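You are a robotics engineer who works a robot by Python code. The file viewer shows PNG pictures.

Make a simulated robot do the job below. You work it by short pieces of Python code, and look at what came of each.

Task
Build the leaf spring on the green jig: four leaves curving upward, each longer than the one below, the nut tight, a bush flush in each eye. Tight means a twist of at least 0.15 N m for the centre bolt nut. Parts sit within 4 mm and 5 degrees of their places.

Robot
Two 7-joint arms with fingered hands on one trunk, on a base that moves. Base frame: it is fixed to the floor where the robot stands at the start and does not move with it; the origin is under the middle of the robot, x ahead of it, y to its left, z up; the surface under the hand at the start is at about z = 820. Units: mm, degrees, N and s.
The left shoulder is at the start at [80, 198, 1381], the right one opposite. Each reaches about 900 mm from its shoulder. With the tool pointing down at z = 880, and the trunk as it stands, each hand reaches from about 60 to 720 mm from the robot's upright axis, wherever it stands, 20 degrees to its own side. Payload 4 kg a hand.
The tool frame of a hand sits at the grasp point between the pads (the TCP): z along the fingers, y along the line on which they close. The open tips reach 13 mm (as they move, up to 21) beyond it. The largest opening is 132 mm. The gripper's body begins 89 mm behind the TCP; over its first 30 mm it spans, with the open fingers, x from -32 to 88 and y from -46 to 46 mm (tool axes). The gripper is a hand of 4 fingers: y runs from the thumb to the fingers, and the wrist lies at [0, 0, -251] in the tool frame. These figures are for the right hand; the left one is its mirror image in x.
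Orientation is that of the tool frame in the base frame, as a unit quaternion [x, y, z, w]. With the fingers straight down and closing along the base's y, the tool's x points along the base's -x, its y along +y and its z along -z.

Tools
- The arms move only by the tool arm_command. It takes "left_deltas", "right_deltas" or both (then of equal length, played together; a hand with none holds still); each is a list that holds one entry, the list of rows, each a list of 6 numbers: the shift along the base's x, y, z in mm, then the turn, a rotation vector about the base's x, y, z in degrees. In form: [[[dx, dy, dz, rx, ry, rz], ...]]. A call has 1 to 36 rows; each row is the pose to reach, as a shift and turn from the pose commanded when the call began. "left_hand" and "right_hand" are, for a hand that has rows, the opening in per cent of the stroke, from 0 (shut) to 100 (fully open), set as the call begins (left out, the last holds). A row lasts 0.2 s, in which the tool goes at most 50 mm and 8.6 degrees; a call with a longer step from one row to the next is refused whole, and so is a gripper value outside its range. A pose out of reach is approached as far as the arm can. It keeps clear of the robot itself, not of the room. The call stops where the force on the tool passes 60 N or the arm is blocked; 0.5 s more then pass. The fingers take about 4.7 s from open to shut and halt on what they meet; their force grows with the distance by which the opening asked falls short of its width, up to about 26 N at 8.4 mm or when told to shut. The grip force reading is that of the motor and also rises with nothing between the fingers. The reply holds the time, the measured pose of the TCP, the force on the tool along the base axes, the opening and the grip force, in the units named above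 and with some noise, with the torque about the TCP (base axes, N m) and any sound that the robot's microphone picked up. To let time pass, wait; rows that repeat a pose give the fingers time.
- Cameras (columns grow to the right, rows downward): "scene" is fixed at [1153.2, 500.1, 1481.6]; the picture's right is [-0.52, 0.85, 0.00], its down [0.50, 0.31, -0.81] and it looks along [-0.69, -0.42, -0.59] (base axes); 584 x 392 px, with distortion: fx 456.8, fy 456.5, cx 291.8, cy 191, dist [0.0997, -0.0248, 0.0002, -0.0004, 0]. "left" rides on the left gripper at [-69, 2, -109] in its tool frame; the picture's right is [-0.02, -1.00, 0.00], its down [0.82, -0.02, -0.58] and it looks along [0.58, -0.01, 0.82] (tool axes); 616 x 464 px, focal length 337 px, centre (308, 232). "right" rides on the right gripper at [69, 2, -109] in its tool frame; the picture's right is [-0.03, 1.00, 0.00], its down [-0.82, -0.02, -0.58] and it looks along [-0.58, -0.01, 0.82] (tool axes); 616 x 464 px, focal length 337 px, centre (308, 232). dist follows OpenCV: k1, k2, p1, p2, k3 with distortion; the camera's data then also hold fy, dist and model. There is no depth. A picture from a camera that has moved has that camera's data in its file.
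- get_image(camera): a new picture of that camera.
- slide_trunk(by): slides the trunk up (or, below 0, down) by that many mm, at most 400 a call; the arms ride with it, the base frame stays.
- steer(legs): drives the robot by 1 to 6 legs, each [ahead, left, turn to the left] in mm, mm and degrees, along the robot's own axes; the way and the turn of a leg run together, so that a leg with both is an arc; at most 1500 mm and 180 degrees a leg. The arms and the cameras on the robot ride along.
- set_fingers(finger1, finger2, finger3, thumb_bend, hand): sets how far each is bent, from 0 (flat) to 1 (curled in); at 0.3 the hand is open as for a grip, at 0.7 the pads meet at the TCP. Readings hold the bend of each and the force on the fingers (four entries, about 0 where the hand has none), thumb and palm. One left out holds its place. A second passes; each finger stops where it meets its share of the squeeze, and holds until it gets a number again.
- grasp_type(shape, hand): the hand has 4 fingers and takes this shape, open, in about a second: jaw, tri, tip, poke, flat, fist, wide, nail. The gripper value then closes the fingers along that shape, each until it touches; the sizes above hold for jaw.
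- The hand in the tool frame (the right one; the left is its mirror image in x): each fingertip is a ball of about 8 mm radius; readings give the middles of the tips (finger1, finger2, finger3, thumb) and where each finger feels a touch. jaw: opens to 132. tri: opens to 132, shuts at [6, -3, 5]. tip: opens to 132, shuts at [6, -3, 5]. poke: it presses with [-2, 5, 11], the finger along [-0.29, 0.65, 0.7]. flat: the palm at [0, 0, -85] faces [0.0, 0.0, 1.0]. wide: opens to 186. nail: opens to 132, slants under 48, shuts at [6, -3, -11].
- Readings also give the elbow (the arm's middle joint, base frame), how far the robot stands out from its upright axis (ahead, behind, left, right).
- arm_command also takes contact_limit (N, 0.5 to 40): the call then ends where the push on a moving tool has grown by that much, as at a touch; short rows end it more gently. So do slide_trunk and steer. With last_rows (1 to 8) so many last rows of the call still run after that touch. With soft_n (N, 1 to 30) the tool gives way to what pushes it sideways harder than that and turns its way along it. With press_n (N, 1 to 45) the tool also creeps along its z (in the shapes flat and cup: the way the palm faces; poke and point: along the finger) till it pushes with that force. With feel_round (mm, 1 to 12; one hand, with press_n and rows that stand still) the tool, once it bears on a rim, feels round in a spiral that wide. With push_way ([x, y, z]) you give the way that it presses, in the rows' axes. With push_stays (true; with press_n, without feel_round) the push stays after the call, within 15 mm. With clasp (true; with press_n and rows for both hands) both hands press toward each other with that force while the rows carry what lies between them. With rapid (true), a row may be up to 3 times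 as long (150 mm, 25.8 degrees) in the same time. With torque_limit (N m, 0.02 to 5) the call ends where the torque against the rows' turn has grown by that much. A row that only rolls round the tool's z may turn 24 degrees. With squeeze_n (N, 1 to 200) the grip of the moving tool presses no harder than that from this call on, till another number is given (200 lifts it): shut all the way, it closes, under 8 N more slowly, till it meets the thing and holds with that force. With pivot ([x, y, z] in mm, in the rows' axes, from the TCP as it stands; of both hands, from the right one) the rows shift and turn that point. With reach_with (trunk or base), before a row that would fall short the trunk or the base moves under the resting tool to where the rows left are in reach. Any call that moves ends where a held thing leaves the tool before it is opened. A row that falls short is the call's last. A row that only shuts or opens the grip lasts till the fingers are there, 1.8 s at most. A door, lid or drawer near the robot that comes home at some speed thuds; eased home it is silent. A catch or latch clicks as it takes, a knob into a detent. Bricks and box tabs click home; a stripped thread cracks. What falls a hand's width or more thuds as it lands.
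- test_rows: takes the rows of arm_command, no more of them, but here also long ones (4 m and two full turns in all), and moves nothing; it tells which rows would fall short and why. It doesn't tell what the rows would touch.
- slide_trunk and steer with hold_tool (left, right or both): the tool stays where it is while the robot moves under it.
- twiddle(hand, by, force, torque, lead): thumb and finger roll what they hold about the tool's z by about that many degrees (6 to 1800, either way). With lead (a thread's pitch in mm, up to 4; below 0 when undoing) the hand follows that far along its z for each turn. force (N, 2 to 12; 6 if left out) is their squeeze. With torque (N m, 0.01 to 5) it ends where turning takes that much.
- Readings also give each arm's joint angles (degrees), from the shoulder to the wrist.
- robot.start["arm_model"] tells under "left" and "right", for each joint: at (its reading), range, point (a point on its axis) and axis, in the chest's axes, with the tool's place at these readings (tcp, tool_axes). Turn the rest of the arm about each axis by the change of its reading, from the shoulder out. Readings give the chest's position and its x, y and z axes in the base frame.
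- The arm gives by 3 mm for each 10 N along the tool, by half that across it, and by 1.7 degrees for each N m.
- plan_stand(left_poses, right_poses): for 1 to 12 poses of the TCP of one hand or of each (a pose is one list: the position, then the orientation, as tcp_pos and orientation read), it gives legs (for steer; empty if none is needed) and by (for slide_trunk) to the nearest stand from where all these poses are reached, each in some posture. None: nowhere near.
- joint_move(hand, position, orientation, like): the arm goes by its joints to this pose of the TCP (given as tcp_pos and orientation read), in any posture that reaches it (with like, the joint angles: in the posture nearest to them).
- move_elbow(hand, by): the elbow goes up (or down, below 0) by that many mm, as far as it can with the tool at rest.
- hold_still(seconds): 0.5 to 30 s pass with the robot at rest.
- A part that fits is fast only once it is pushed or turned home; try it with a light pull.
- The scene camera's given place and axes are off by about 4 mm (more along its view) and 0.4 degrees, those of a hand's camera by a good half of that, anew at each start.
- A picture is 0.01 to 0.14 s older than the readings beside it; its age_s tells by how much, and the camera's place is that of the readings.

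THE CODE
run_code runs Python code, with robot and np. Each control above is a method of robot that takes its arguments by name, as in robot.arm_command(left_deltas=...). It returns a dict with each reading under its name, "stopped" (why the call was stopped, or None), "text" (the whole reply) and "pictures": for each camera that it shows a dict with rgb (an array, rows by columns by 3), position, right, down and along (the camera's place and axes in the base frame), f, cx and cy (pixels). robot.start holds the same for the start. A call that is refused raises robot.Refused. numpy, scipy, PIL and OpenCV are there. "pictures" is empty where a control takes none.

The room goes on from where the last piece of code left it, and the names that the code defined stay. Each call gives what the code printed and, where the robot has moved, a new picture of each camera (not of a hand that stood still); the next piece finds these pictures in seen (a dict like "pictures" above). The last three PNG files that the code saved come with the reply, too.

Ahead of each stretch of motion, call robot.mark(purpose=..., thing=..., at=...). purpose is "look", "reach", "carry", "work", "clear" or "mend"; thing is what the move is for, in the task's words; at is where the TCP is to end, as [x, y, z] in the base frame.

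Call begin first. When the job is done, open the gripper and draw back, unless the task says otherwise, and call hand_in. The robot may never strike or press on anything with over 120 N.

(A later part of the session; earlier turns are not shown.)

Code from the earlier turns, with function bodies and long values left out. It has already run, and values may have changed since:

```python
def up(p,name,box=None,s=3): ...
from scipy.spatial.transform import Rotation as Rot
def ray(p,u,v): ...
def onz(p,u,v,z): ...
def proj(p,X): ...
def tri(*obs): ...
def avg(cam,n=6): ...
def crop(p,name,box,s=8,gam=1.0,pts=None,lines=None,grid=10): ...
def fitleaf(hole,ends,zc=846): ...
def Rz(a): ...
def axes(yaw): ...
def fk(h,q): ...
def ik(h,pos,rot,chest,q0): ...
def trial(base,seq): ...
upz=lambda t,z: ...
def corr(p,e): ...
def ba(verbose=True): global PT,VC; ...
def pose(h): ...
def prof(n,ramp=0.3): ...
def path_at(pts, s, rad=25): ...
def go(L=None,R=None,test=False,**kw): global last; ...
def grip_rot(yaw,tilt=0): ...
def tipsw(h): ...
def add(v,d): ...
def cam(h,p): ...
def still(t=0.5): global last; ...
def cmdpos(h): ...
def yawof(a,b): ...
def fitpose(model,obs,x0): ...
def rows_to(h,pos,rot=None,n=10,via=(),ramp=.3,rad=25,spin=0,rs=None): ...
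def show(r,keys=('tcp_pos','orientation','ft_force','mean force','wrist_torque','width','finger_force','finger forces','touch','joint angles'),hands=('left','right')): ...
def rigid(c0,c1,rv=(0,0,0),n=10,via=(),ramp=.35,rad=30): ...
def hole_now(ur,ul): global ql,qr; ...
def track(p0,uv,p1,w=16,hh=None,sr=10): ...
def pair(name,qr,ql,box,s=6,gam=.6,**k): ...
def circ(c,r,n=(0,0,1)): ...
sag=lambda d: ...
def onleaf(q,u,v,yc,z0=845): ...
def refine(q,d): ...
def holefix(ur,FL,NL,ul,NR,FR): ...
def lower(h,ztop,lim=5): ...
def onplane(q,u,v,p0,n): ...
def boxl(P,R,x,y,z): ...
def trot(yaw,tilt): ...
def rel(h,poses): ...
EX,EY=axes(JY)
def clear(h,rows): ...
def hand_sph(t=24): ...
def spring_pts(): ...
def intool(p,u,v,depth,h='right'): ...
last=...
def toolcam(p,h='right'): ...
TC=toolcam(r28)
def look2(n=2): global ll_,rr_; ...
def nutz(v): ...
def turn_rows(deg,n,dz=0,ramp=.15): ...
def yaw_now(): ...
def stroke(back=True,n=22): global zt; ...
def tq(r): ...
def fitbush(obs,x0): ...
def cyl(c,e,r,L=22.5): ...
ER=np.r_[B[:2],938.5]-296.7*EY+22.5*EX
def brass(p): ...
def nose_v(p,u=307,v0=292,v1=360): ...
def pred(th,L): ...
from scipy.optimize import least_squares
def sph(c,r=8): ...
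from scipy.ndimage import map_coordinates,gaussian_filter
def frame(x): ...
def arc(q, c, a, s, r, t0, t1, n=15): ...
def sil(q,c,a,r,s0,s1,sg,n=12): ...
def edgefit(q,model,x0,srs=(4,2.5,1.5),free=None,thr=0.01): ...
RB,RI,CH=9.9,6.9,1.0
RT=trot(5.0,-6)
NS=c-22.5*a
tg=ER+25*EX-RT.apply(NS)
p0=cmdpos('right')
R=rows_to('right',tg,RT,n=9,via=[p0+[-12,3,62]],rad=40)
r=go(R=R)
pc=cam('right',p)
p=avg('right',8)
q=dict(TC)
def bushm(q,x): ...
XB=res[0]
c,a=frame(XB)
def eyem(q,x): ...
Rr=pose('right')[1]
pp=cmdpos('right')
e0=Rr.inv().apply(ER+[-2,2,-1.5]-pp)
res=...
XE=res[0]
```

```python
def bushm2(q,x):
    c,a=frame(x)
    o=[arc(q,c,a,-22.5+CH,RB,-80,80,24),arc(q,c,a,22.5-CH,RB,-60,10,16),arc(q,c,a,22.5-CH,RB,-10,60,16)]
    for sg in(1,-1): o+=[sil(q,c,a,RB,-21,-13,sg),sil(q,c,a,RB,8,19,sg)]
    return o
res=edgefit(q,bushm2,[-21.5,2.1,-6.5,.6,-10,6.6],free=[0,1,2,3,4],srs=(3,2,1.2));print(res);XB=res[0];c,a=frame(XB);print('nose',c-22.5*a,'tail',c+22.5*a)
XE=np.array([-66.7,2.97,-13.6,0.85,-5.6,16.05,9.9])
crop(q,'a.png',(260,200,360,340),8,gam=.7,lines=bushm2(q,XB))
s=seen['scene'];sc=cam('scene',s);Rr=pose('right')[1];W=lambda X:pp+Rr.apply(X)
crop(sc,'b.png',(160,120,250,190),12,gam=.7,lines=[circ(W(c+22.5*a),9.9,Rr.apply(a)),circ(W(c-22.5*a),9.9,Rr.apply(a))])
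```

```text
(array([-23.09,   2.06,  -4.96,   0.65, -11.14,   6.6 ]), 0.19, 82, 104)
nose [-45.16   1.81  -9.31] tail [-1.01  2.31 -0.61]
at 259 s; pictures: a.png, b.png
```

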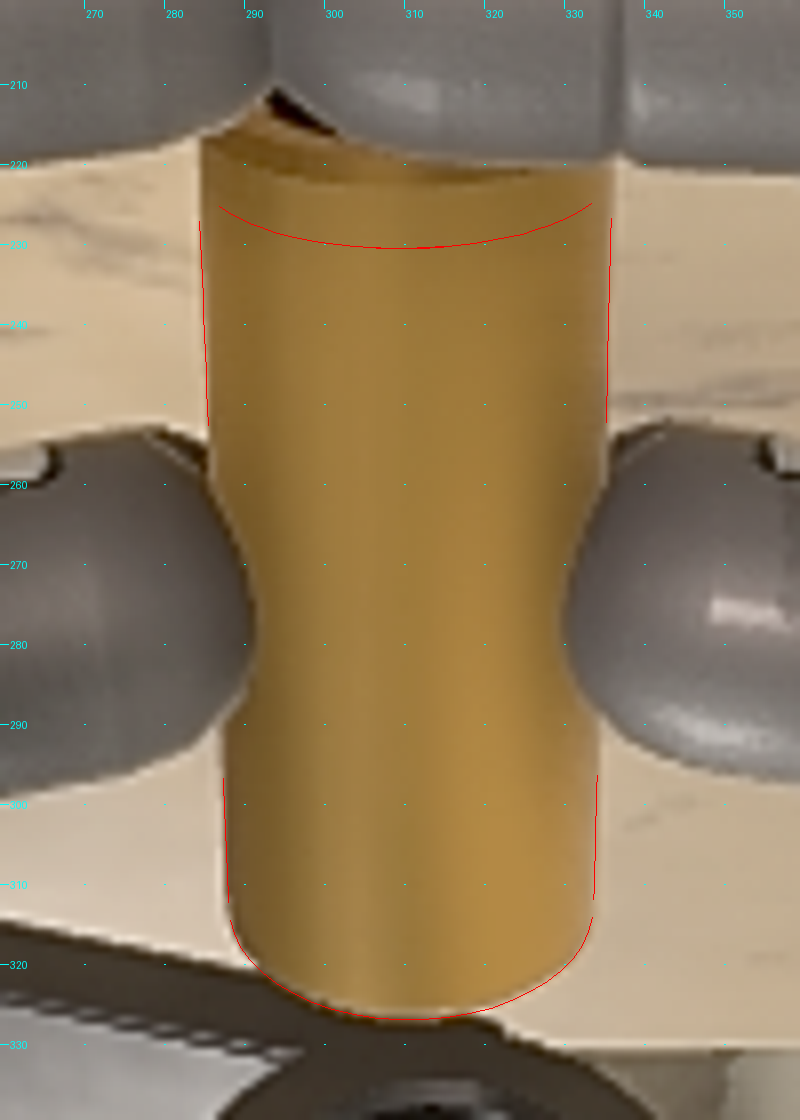

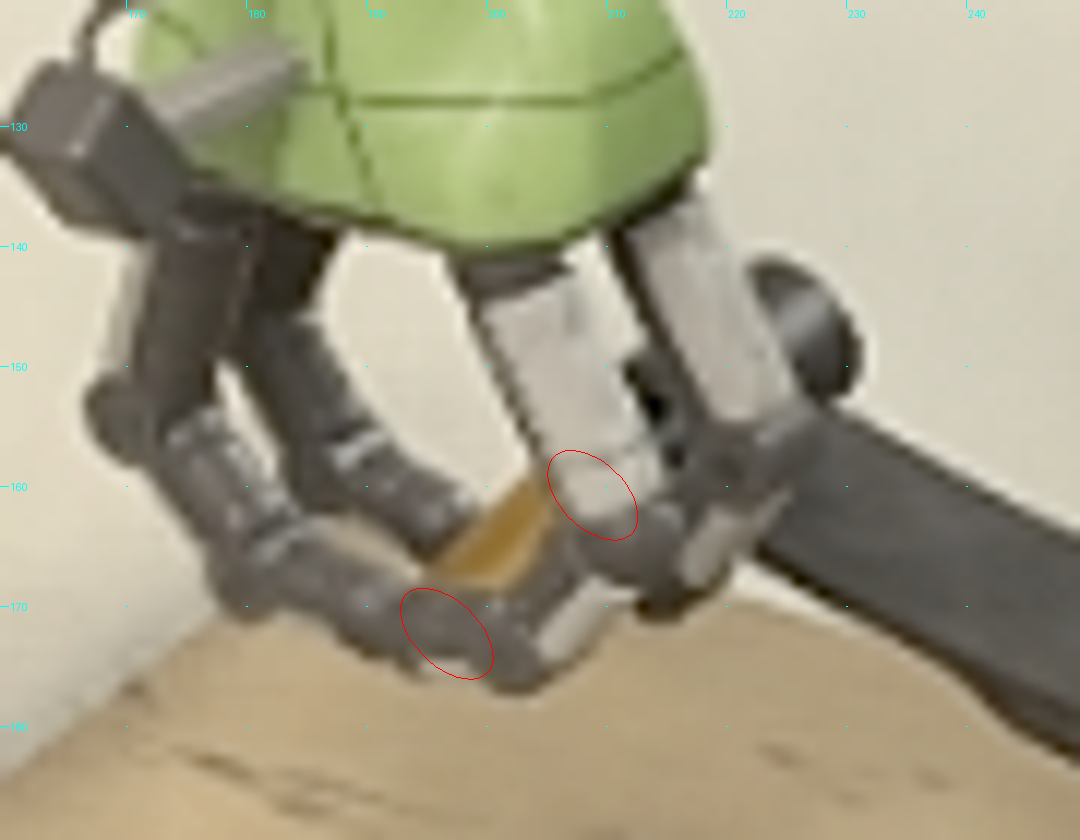

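```python
def ends(x):
    c,a=frame(x);return proj(q,arc(q,c,a,-22.5+CH,RB,0,0,1))[0][1],proj(q,arc(q,c,a,22.5-CH,RB,0,0,1))[0][1]
def widths(x):
    c,a=frame(x);l=proj(q,sil(q,c,a,RB,-18,15,1,2));r_=proj(q,sil(q,c,a,RB,-18,15,-1,2));return np.abs(l-r_)[:,0],(l+r_)[:,1]/2
print('level pic (330.1,243.3):',ends([-19.3,1.5,-11.7,0,0]),widths([-19.3,1.5,-11.7,0,0]))
print('2nd pic (329.4,234.3):',ends([-19.6,2.3,-9.87,0,-6.4]),widths([-19.6,2.3,-9.87,0,-6.4]))
for xc in (-18.5,-19.5,-20.5,-21.5):
    r_=least_squares(lambda y:np.array(ends([xc,2.1,y[0],.6,y[1]]))-[326.8,222.3],[-7,-10]);x=[xc,2.1,r_.x[0],.6,r_.x[1]];c,a=frame(x)
    print(x,widths(x),'nose',c-22.5*a)
res=edgefit(q,bushm2,[-20.5,2.1,-6.5,.6,-15,6.6],free=[0,1,2,3,4],srs=(3,2,1.2));print(res)
img=q['rgb'].astype(float)
for v in (235,240,245,300,305,310):
    row=img[v,275:345];ra=row[:,2]/row[:,0];print(v,np.round(ra[6:16],2),np.round(ra[55:65],2))
```

```text
level pic (330.1,243.3): (np.float64(330.20251952445705), np.float64(244.35773547709528)) (array([47.51, 54.99]), array([307.25, 243.77]))
2nd pic (329.4,234.3): (np.float64(329.6828497521521), np.float64(234.96637679994225)) (array([47.58, 53.68]), array([307.5 , 238.43]))
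[-18.5, 2.1, np.float64(-8.203381385750909), 0.6, np.float64(-14.236177509766906)] (array([48.13, 52.61]), array([305.96, 230.67])) nose [-40.31   1.87 -13.74]
[-19.5, 2.1, np.float64(-7.272248080088718), 0.6, np.float64(-15.360047019093825)] (array([47.78, 51.96]), array([306.35, 231.1 ])) nose [-41.2    1.87 -13.23]
[-20.5, 2.1, np.float64(-6.349059680502984), 0.6, np.float64(-16.524125695248095)] (array([47.45, 51.31]), array([306.75, 231.54])) nose [-42.07   1.87 -12.75]
[-21.5, 2.1, np.float64(-5.434741110108985), 0.6, np.float64(-17.73360508482534)] (array([47.13, 50.68]), array([307.16, 231.99])) nose [-42.93   1.88 -12.29]
(array([-21.59,   2.08,  -5.13,   0.73, -16.85,   6.6 ]), 0.18, 101, 104)
235 [0.63 0.63 0.63 0.64 0.49 0.3  0.25 0.23 0.22 0.21] [0.24 0.24 0.27 0.3  0.34 0.42 0.58 0.63 0.64 0.64]
240 [0.64 0.65 0.65 0.65 0.57 0.31 0.25 0.24 0.23 0.21] [0.24 0.25 0.26 0.31 0.35 0.44 0.62 0.64 0.65 0.65]
245 [0.62 0.62 0.63 0.64 0.59 0.32 0.25 0.25 0.22 0.22] [0.24 0.25 0.27 0.32 0.38 0.45 0.62 0.64 0.65 0.64]
300 [0.73 0.72 0.72 0.72 0.72 0.73 0.73 0.35 0.29 0.29] [0.3  0.33 0.37 0.43 0.54 0.68 0.68 0.68 0.68 0.69]
305 [0.74 0.74 0.74 0.74 0.74 0.74 0.75 0.36 0.32 0.3 ] [0.31 0.34 0.4  0.45 0.56 0.66 0.68 0.68 0.68 0.68]
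310 [0.76 0.76 0.76 0.76 0.76 0.76 0.78 0.41 0.32 0.3 ] [0.32 0.36 0.39 0.46 0.6  0.68 0.69 0.69 0.69 0.69]
at 259 s; pictures: none, as the robot has not moved
```

```python
import linecache
ks=[k for k in linecache.cache if k.startswith('code')]
Ru=trot(4.8,0)
BC1=np.array([625.03,-120.96,828.9])+Ru.apply([-19.3,1.55,-11.7])-2.5*EX;print(BC1)
Rn=trot(4.8,-4);tg=BC1-Rn.apply([-20.8,2.1,-6.1])+[0,0,.3];print(tg)
robot.mark(purpose='mend',thing='bush',at=tg.round(1).tolist())
R=rows_to('right',tg+[0,0,7],Rn,n=5,ramp=.3);R=np.vstack([R,R[-1]+[0,0,-3,0,0,0],R[-1]+[0,0,-5.5,0,0,0],R[-1]+[0,0,-7,0,0,0]])
r=go(R=R);show(r,hands=['right']);print(r['right_fingertips'])
p=avg('right',2);q=dict(TC);q['rgb']=p['rgb'];crop(q,'a.png',(200,150,420,360),5,gam=.7)
```

```text
[ 603.44 -124.32  840.6 ]
[ 624.36 -120.46  836.27]
t 260.6 stopped: None
  right {'tcp_pos': [625.7, -121.8, 843.3], 'orientation': [0.999, 0.042, 0.033, 0.0], 'ft_force': [-1.5, -1.7, 16.9], 'wrist_torque': [-0.02, 0.38, 0.04], 'width': 4.1, 'finger_force': 0.1, 'finger forces': [0.0, 11.2, 8.8, 0.0, 0.0, 0.0], 'touch': [None, [-22.8, 0.0, -8.7], [-22.4, 0.0, -9.4], None], 'joint angles': [17.7, -20.6, 47.7, 71.7, 142.1, 117.1, -151.5]}
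[[17.5, 9.7, -10.8], [-17.5, 7.0, -14.9], [-16.9, -6.0, -14.0], [18.7, -9.6, -11.3]]
at 261 s; pictures: scene, right, a.png
```

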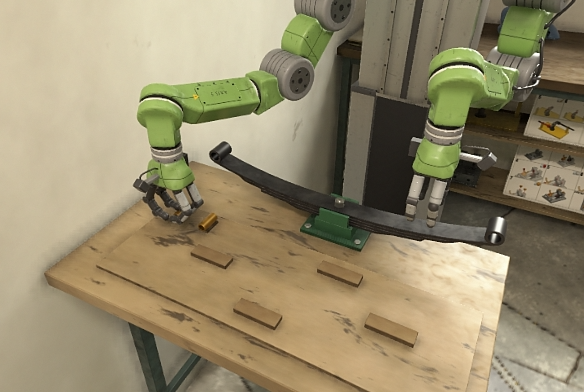

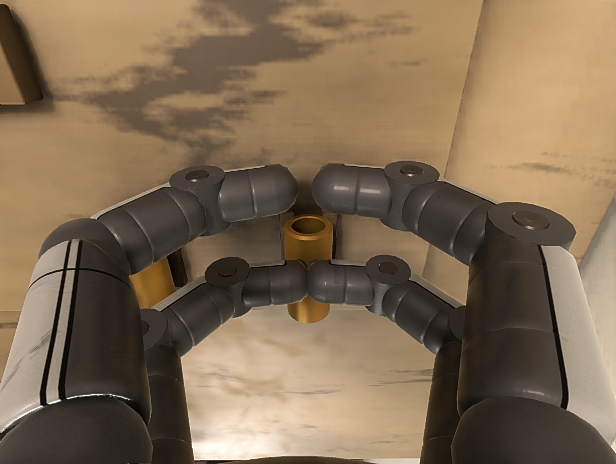

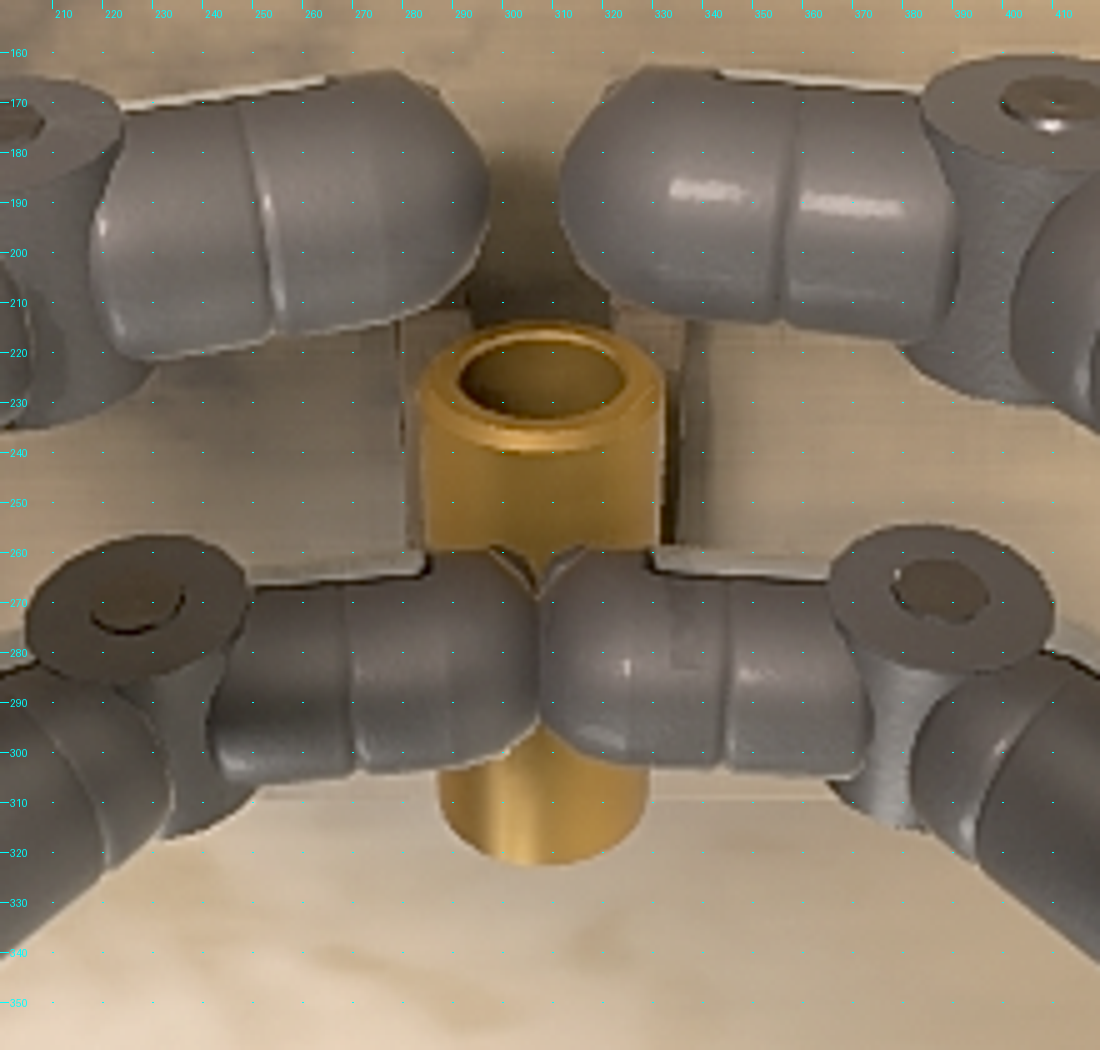

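```python
p0=cmdpos('right');print(p0)
robot.mark(purpose='mend',thing='bush',at=[620,-121,829])
r=go(R=rows_to('right',np.r_[p0[:2],846.5],Ru,n=4));show(r,hands=['right'])
r=go(R=[[0]*6],right_hand=21.5);show(r,hands=['right'])
p=avg('right',5);q=dict(TC);q['rgb']=p['rgb']
def bushm3(q,x):
    c,a=frame(x)
    o=[arc(q,c,a,-22.5+CH,RB,-80,80,24),arc(q,c,a,22.5,x[5],-180,170,36),arc(q,c,a,22.5-CH,RB,-60,60,16)]
    for sg in(1,-1): o+=[sil(q,c,a,RB,-21,20,sg,24)]
    return o
pp=cmdpos('right');z0=pp[2]-840.6;x0=onz(TC,307,nose_v(p,v0=280),z0-9.3)[0]+22
res=edgefit(q,bushm3,[x0,1,z0,0,0,6.6]);print(res,pp,pp+pose('right')[1].apply(res[0][:3]));XB=res[0]
crop(q,'a.png',(200,150,420,360),5,gam=.7,lines=bushm3(q,XB))
```

```text
[ 624.27 -121.28  835.7 ]
t 261.9 stopped: None
  right {'tcp_pos': [626.5, -120.9, 848.8], 'orientation': [0.999, 0.041, 0.002, -0.001], 'ft_force': [0.1, 1.8, 5.0], 'wrist_torque': [-0.03, 0.12, -0.04], 'width': 2.4, 'finger_force': 0.1, 'finger forces': [0.0, 6.0, 0.0, 0.1, 0.1, 0.0], 'touch': [None, [-22.4, 7.6, 0.3], None, None], 'joint angles': [16.7, -18.6, 49.6, 68.0, 137.7, 122.6, -153.8]}
t 263.4 stopped: None
  right {'tcp_pos': [627.0, -121.2, 848.3], 'orientation': [0.999, 0.041, 0.002, -0.001], 'ft_force': [0.3, -0.7, -0.2], 'mean force': [0.05, -0.25, -0.12], 'wrist_torque': [0.02, 0.03, -0.04], 'width': 26.8, 'finger_force': 0.0, 'finger forces': [0.1, 0.1, 0.0, 0.1, 0.1, 0.1], 'joint angles': [16.7, -18.6, 49.6, 68.0, 137.9, 122.5, -153.8]}
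(array([-30.63,   2.1 ,   8.49,   1.23,  -0.91,   6.57]), 0.12, 123, 124) [ 624.58 -121.14  846.22] [ 594.26 -125.73  837.61]
at 263 s; pictures: scene, right, a.png
```

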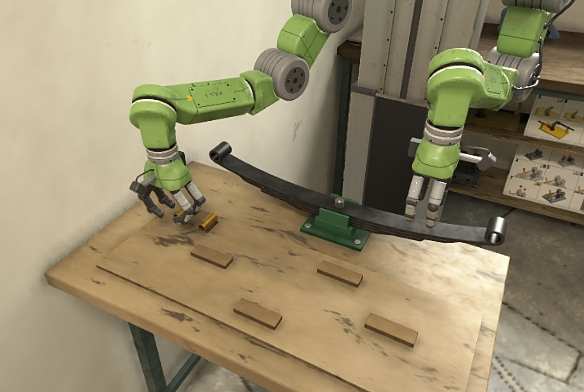

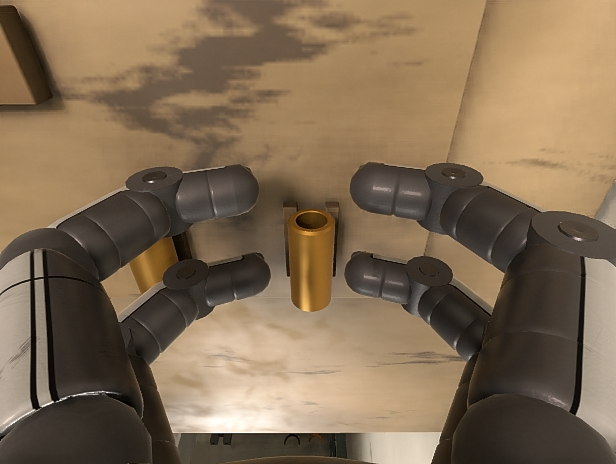

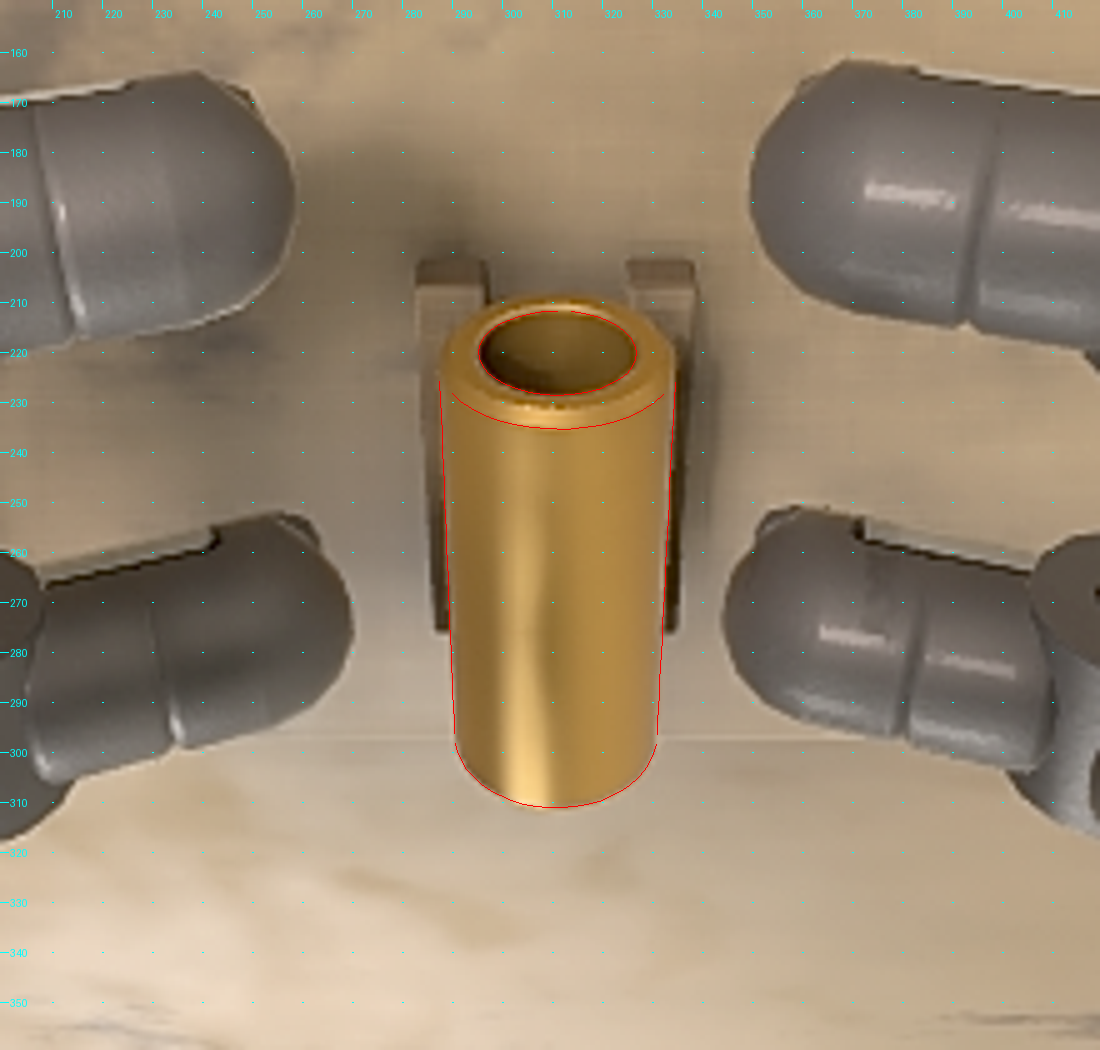

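```python
tg=np.array([616.2,-123.0,829.1])
robot.mark(purpose='mend',thing='bush',at=tg.tolist())
r=go(R=rows_to('right',tg,None,n=6,ramp=.4),contact_limit=4);show(r,hands=['right'])
p=avg('right',5);q=dict(TC);q['rgb']=p['rgb']
x0=onz(TC,307,nose_v(p,v0=280),-11-9.3)[0]+22
res=edgefit(q,bushm3,[x0,1,-11,0,0,6.6]);print(res);XB=res[0]
crop(q,'a.png',(200,150,420,360),5,gam=.7,lines=bushm3(q,XB))
```

```text
t 265.0 stopped: None
  right {'tcp_pos': [617.6, -123.6, 828.7], 'orientation': [0.999, 0.041, 0.002, -0.001], 'ft_force': [-1.1, -0.2, 0.6], 'wrist_torque': [0.01, -0.01, -0.03], 'width': 27.0, 'finger_force': 0.0, 'finger forces': [0.1, 0.0, 0.1, 0.0, 0.0, 0.0], 'joint angles': [17.6, -19.3, 47.2, 68.6, 140.1, 118.7, -152.5]}
(array([-20.44,   0.06, -10.66,   1.12,  -1.16,   6.67]), 0.2, 121, 124)
at 265 s; pictures: scene, right, a.png
```

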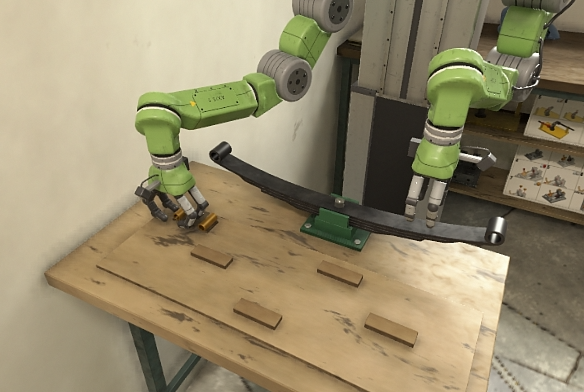

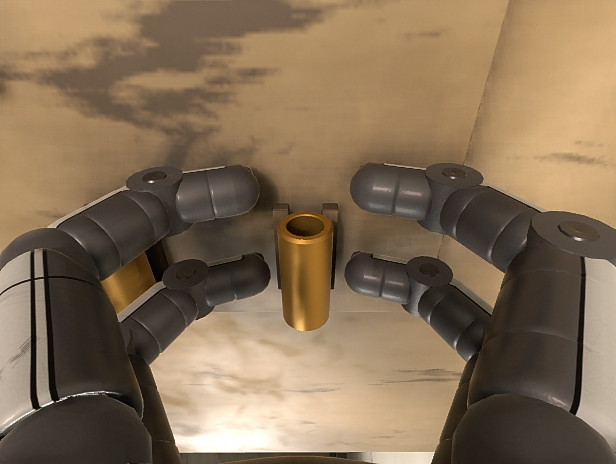

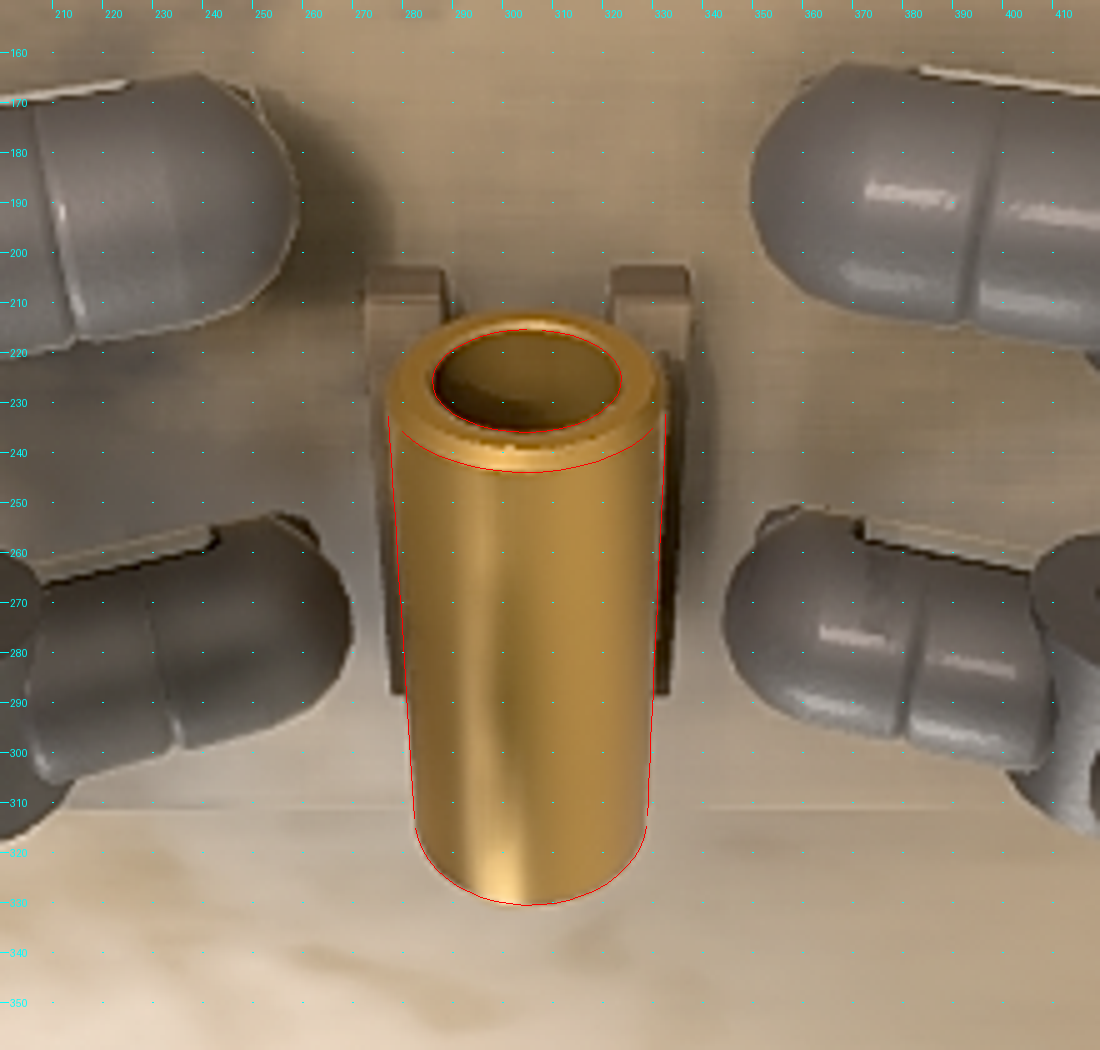

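```python
r=go(R=[[0]*6],right_hand=0,squeeze_n=14);show(r,hands=['right'])
for i in range(11):
    r=still(.5);print(r['time'],r['right_width'],r['right_finger_force'],r['right_finger forces'][:4],[f[1:] for f in r['right_fingertips']])
p=avg('right',2);q=dict(TC);q['rgb']=p['rgb']
res=edgefit(q,bushm2,XB,free=[0,1,2,3,4]);print(res)
crop(q,'a.png',(200,150,420,360),5,gam=.7,lines=bushm2(q,res[0]))
```

```text
t 267.2 stopped: None
  right {'tcp_pos': [616.8, -122.8, 829.4], 'orientation': [0.999, 0.042, 0.002, -0.002], 'ft_force': [0.3, -0.7, 0.2], 'mean force': [0.03, -0.09, 0.23], 'wrist_torque': [0.02, 0.02, -0.03], 'width': 5.1, 'finger_force': 3.2, 'finger forces': [0.0, 3.6, 3.4, 0.0, 0.0, 0.0], 'touch': [None, [-14.4, 11.1, -4.4], [-21.2, -11.6, -4.4], None], 'joint angles': [17.6, -19.3, 47.2, 68.6, 140.1, 118.8, -152.5]}
267.8 4.8 2.8 [0.0, 3.6, 3.7, 0.0] [[4.5, -10.3], [15.3, -9.8], [-17.2, -9.6], [-8.7, -11.0]]
268.3 5.3 3.0 [0.0, 3.8, 3.6, 0.1] [[4.3, -11.1], [15.3, -9.8], [-17.2, -9.6], [-9.2, -10.8]]
268.8 5.4 3.0 [0.1, 3.9, 3.6, 0.1] [[4.3, -11.1], [15.3, -9.8], [-17.2, -9.6], [-9.2, -10.8]]
269.3 5.4 3.0 [0.1, 3.8, 3.7, 0.1] [[4.3, -11.1], [15.3, -9.8], [-17.2, -9.6], [-9.2, -10.8]]
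269.8 5.9 3.4 [0.0, 3.7, 3.6, 0.1] [[4.3, -11.1], [15.3, -9.8], [-17.2, -9.6], [-9.2, -10.8]]
270.4 6.3 2.8 [0.1, 3.8, 3.6, 0.0] [[4.3, -11.1], [15.3, -9.8], [-17.2, -9.6], [-9.2, -10.8]]
271.0 6.3 2.9 [0.1, 3.8, 3.5, 0.0] [[4.3, -11.1], [15.3, -9.8], [-17.2, -9.6], [-9.2, -10.8]]
271.5 6.3 3.3 [0.0, 3.8, 3.6, 0.0] [[4.3, -11.1], [15.3, -9.8], [-17.2, -9.6], [-9.2, -10.8]]
272.1 6.3 2.8 [0.1, 3.7, 3.6, 0.0] [[4.3, -11.1], [15.3, -9.8], [-17.2, -9.6], [-9.2, -10.8]]
272.7 6.3 2.6 [0.0, 3.8, 3.7, 0.1] [[4.3, -11.1], [15.3, -9.8], [-17.2, -9.6], [-9.2, -10.8]]
273.3 6.2 3.4 [0.0, 3.8, 3.5, 0.1] [[4.3, -11.1], [15.3, -9.8], [-17.2, -9.6], [-9.2, -10.8]]
(array([-19.73,   0.21, -10.56,   1.12,  -0.7 ,   6.67]), 0.18, 102, 104)
at 274 s; pictures: scene, right, a.png
```

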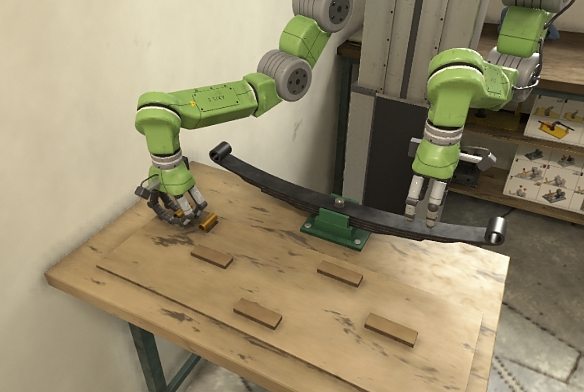

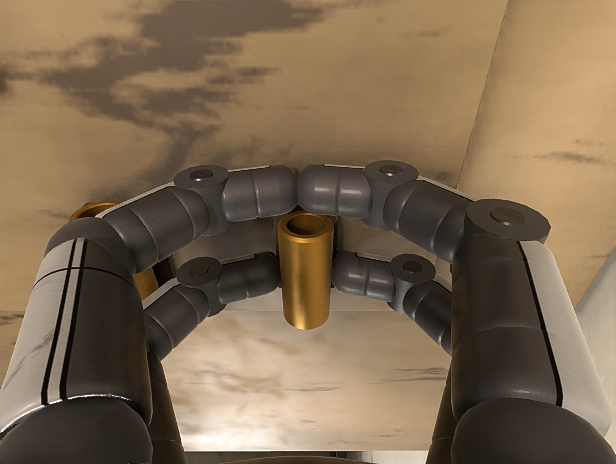

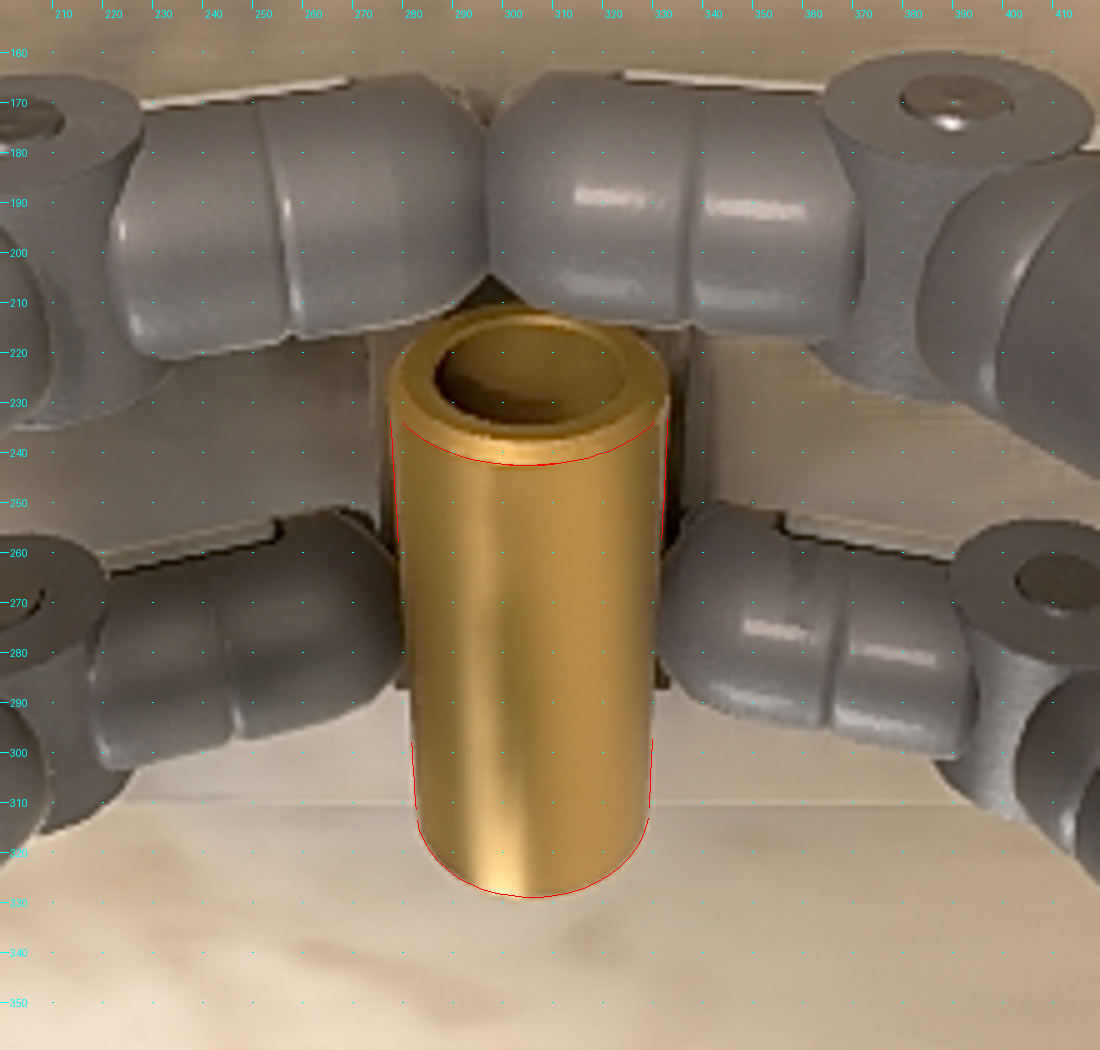

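```python
robot.mark(purpose='carry',thing='bush',at=(ER+28*EX-[0,0,10.5]).round(1).tolist())
p0=cmdpos('right')
r=go(R=rows_to('right',p0+[0,0,7],n=3));show(r,hands=['right'])
def fitb(n=2,name=None):
    global XB,q,p
    p=avg('right',n);q=dict(TC);q['rgb']=p['rgb']
    res=edgefit(q,bushm2,XB,free=[0,1,2,3,4]);XB=res[0];c,a=frame(XB);print('bush',res,'nose',c-22.5*a)
    if name: crop(q,name,(200,150,420,360),5,gam=.7,lines=bushm2(q,XB))
fitb()
for i in range(5):
    r=still(.5);print(r['time'],r['right_width'],r['right_finger_force'],r['right_finger forces'][:4],[f[1:] for f in r['right_fingertips']])
fitb(2,'a.png')
```

```text
t 275.2 stopped: None
  right {'tcp_pos': [616.0, -122.8, 835.2], 'orientation': [0.999, 0.042, 0.002, -0.002], 'ft_force': [0.4, 0.1, -0.4], 'wrist_torque': [0.01, -0.03, 0.0], 'width': 5.9, 'finger_force': 3.3, 'finger forces': [0.1, 2.6, 2.5, 0.0, 0.0, 0.0], 'touch': [None, [-18.1, 8.8, -10.3], [-18.4, -10.8, -10.0], None], 'joint angles': [17.6, -19.9, 48.2, 69.1, 139.4, 119.9, -153.2]}
bush (array([-20.04,   0.1 ,  -9.3 ,   0.87,  -2.46,   6.67]), 0.17, 97, 104) nose [-42.52  -0.24 -10.26]
276.1 6.0 3.1 [0.0, 2.5, 2.4, 0.0] [[4.3, -11.1], [16.0, -9.9], [-15.7, -11.5], [-9.2, -10.8]]
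276.7 6.0 2.9 [0.0, 2.5, 2.5, 0.0] [[4.3, -11.1], [16.0, -9.9], [-15.7, -11.5], [-9.2, -10.8]]
277.3 6.0 3.5 [0.0, 2.5, 2.5, 0.0] [[4.3, -11.1], [16.0, -9.9], [-15.7, -11.5], [-9.2, -10.8]]
277.8 6.0 3.4 [0.0, 2.5, 2.4, 0.0] [[4.3, -11.1], [16.0, -9.9], [-15.7, -11.5], [-9.2, -10.8]]
278.4 6.0 3.2 [0.0, 2.5, 2.5, 0.0] [[4.3, -11.1], [16.0, -9.9], [-15.7, -11.5], [-9.2, -10.8]]
bush (array([-19.86,   0.08,  -9.5 ,   0.83,  -2.33,   6.67]), 0.2, 98, 104) nose [-42.34  -0.24 -10.42]
at 279 s; pictures: scene, right, a.png
```

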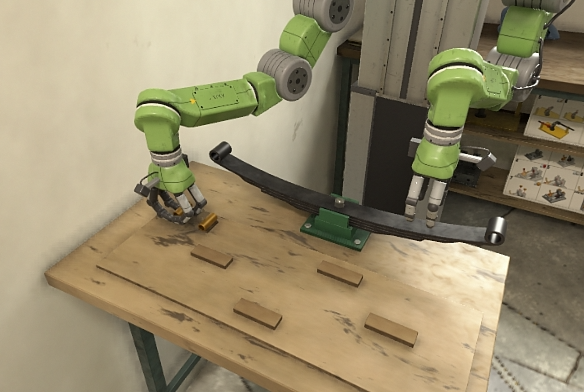

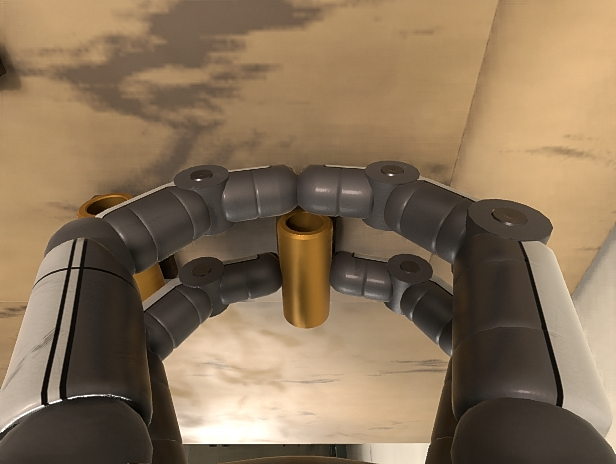

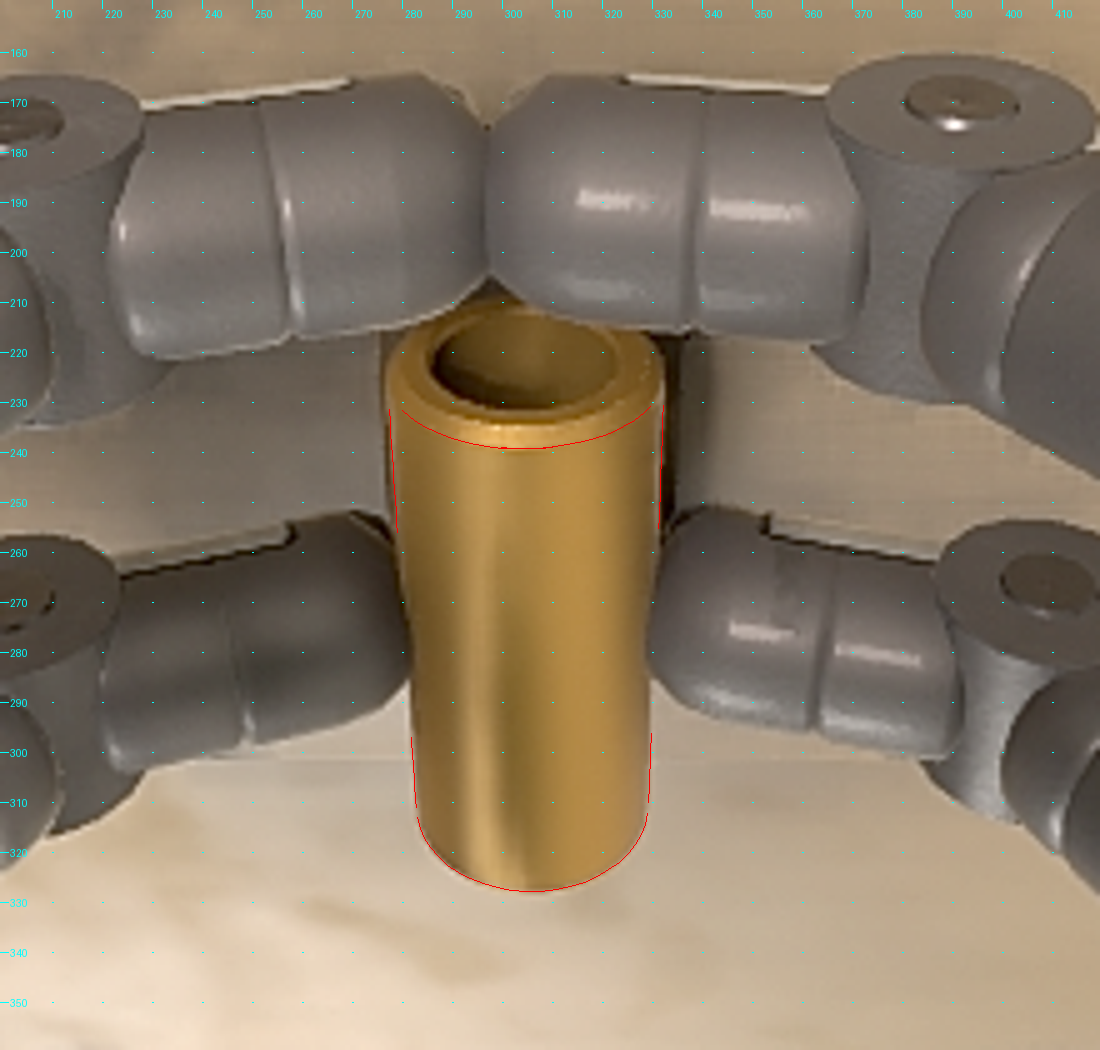

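```python
ER=np.array([497.0,-108.0,938.3])
RT=trot(5.0,-1.8);c,a=frame(XB);NS=c-22.5*a
tg=ER+20*EX-RT.apply(NS);p0=cmdpos('right');print(p0,tg)
R=rows_to('right',tg,RT,n=10,via=[tg+25*EX-[0,0,8]],rad=30)
print(go(R=R,test=True)[:100]);print(clear('right',R))
r=go(R=R);show(r,hands=['right'])
fitb(5)
def fite(E,tilt):
    global XE
    Rr=pose('right')[1];pp=cmdpos('right');e0=Rr.inv().apply(E-pp)
    for fr in ([0,1,2,3,4],):
        res=edgefit(q,eyem,[*e0,.8,tilt,16.05,9.9],free=fr,srs=(5,3,2,1.5));print('eye',res,pp+Rr.apply(res[0][:3]))
    XE=res[0];ce,ae=frame(XE);c,a=frame(XB);d=ce-(c-22.5*a);print('gap',-(d@ae),'off (tool)',d-ae*(d@ae));return d-ae*(d@ae),-(d@ae)
off,gap=fite(ER,-1.8)
crop(q,'a.png',(240,200,390,455),4.5,gam=.6,lines=bushm2(q,XB)+eyem(q,XE))
```

```text
[ 616.54 -122.83  836.32] [ 559.44 -102.9   929.21]
every row is in reach
right fingertips at the last pose, as now bent (base frame): [[577.0, -106.0, 
[64. 61. 57. 55. 57. 62. 56. 46. 39. 36.]
t 284.2 stopped: None
  right {'tcp_pos': [559.7, -103.6, 928.0], 'orientation': [0.999, 0.042, 0.016, 0.001], 'ft_force': [0.1, -0.5, -1.1], 'wrist_torque': [0.02, 0.0, 0.01], 'width': 6.0, 'finger_force': 3.1, 'finger forces': [0.0, 2.5, 2.5, 0.0, 0.0, 0.0], 'touch': [None, [-17.8, 8.7, -9.8], [-18.1, -9.6, -10.4], None], 'joint angles': [17.5, -41.2, 66.9, 84.1, 127.9, 138.3, -164.8]}
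bush (array([-21.09,  -0.06,  -8.55,   0.88,  -3.5 ,   6.67]), 0.19, 101, 104) nose [-43.54  -0.4   -9.92]
eye (array([-62.5 ,  -0.53, -10.71,   0.61,  -1.33,  16.05,   9.9 ]), 0.19, 105, 110) [ 496.83 -107.7   937.9 ]
gap 18.974587649644697 off (tool) [ 0.01  0.07 -0.35]
at 285 s; pictures: scene, right, a.png
```

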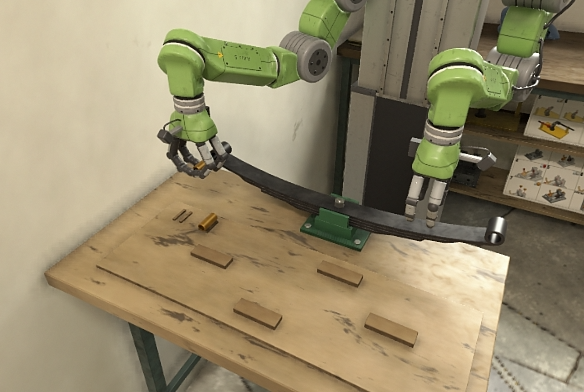

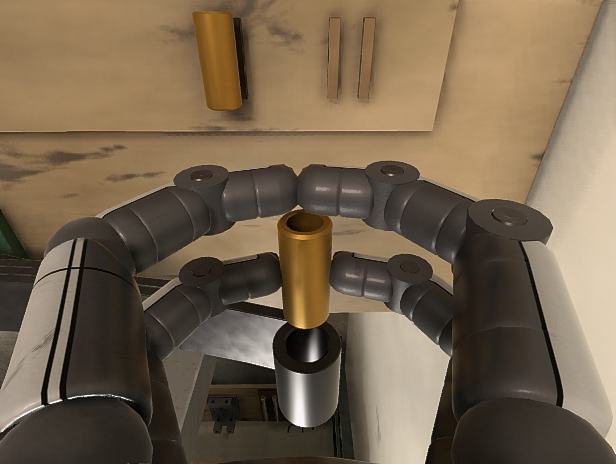

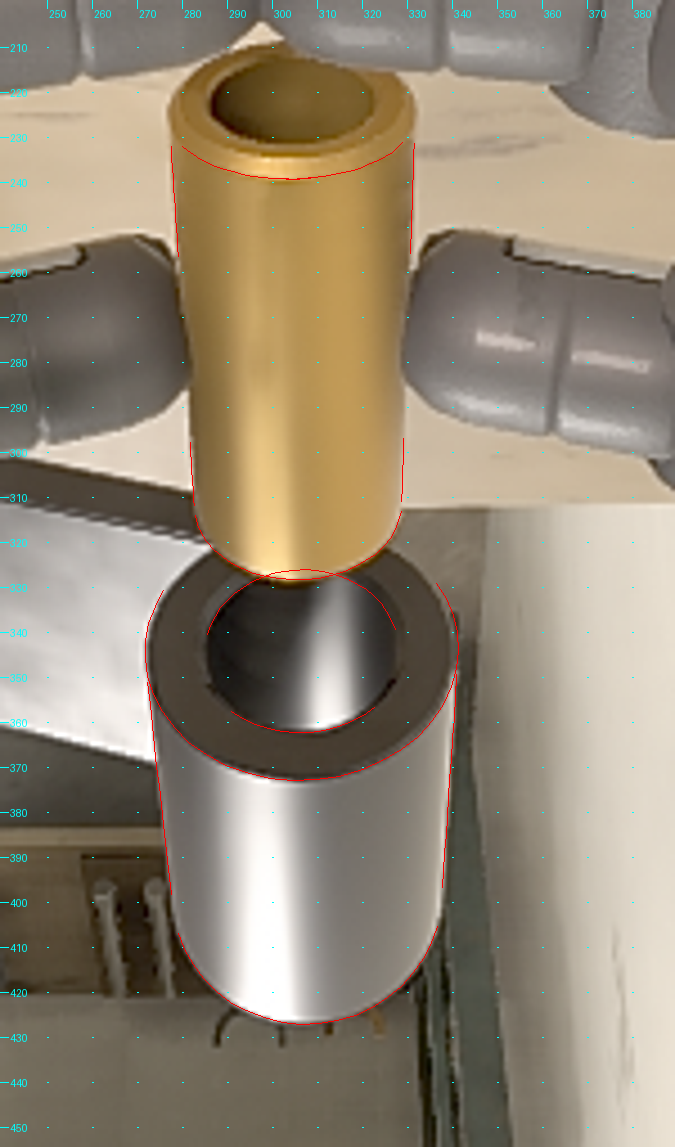

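```python
p0=cmdpos('right');tg=p0-33.5*EX+[0,0,.7]
robot.mark(purpose='carry',thing='bush',at=tg.round(1).tolist())
R=rows_to('right',tg,None,n=12,ramp=.3);t=go(R=R,test=True);print(t)
if t.startswith('every'):
    r=go(R=R,contact_limit=3);show(r,hands=['right']);print(cmdpos('right'),tg)
    p=avg('right',3);crop(p,'a.png',(240,190,390,420),5,gam=.6)
```

```text
every row is in reach
right fingertips at the last pose, as now bent (base frame): [[544.0, -108.0, 942.0], [509.0, -123.0, 939.0], [506.0, -92.0, 940.0], [543.0, -95.0, 942.0]]
t 289.8 stopped: stopped in row 7 (right hand): the arm was blocked (hand on something outside); the commanded pose is now the measured one
  right {'tcp_pos': [546.9, -105.1, 928.7], 'orientation': [0.999, 0.041, 0.015, 0.001], 'ft_force': [-0.1, -0.9, -0.9], 'wrist_torque': [0.0, -0.02, 0.02], 'width': 6.0, 'finger_force': 3.6, 'finger forces': [0.0, 2.5, 2.5, 0.0, 0.0, 0.1], 'touch': [None, [-17.5, 9.2, -10.8], [-18.2, -9.9, -10.5], None], 'joint angles': [18.4, -42.5, 65.5, 87.9, 126.2, 140.6, -167.4]}
   stops so far 1
   stopped in row 7 (right hand) the arm was blocked (hand on something outside); the commanded pose is now the measured one
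[ 547.19 -104.24  929.19] [ 526.08 -105.7   929.89]
at 290 s; pictures: scene, right, a.png
```

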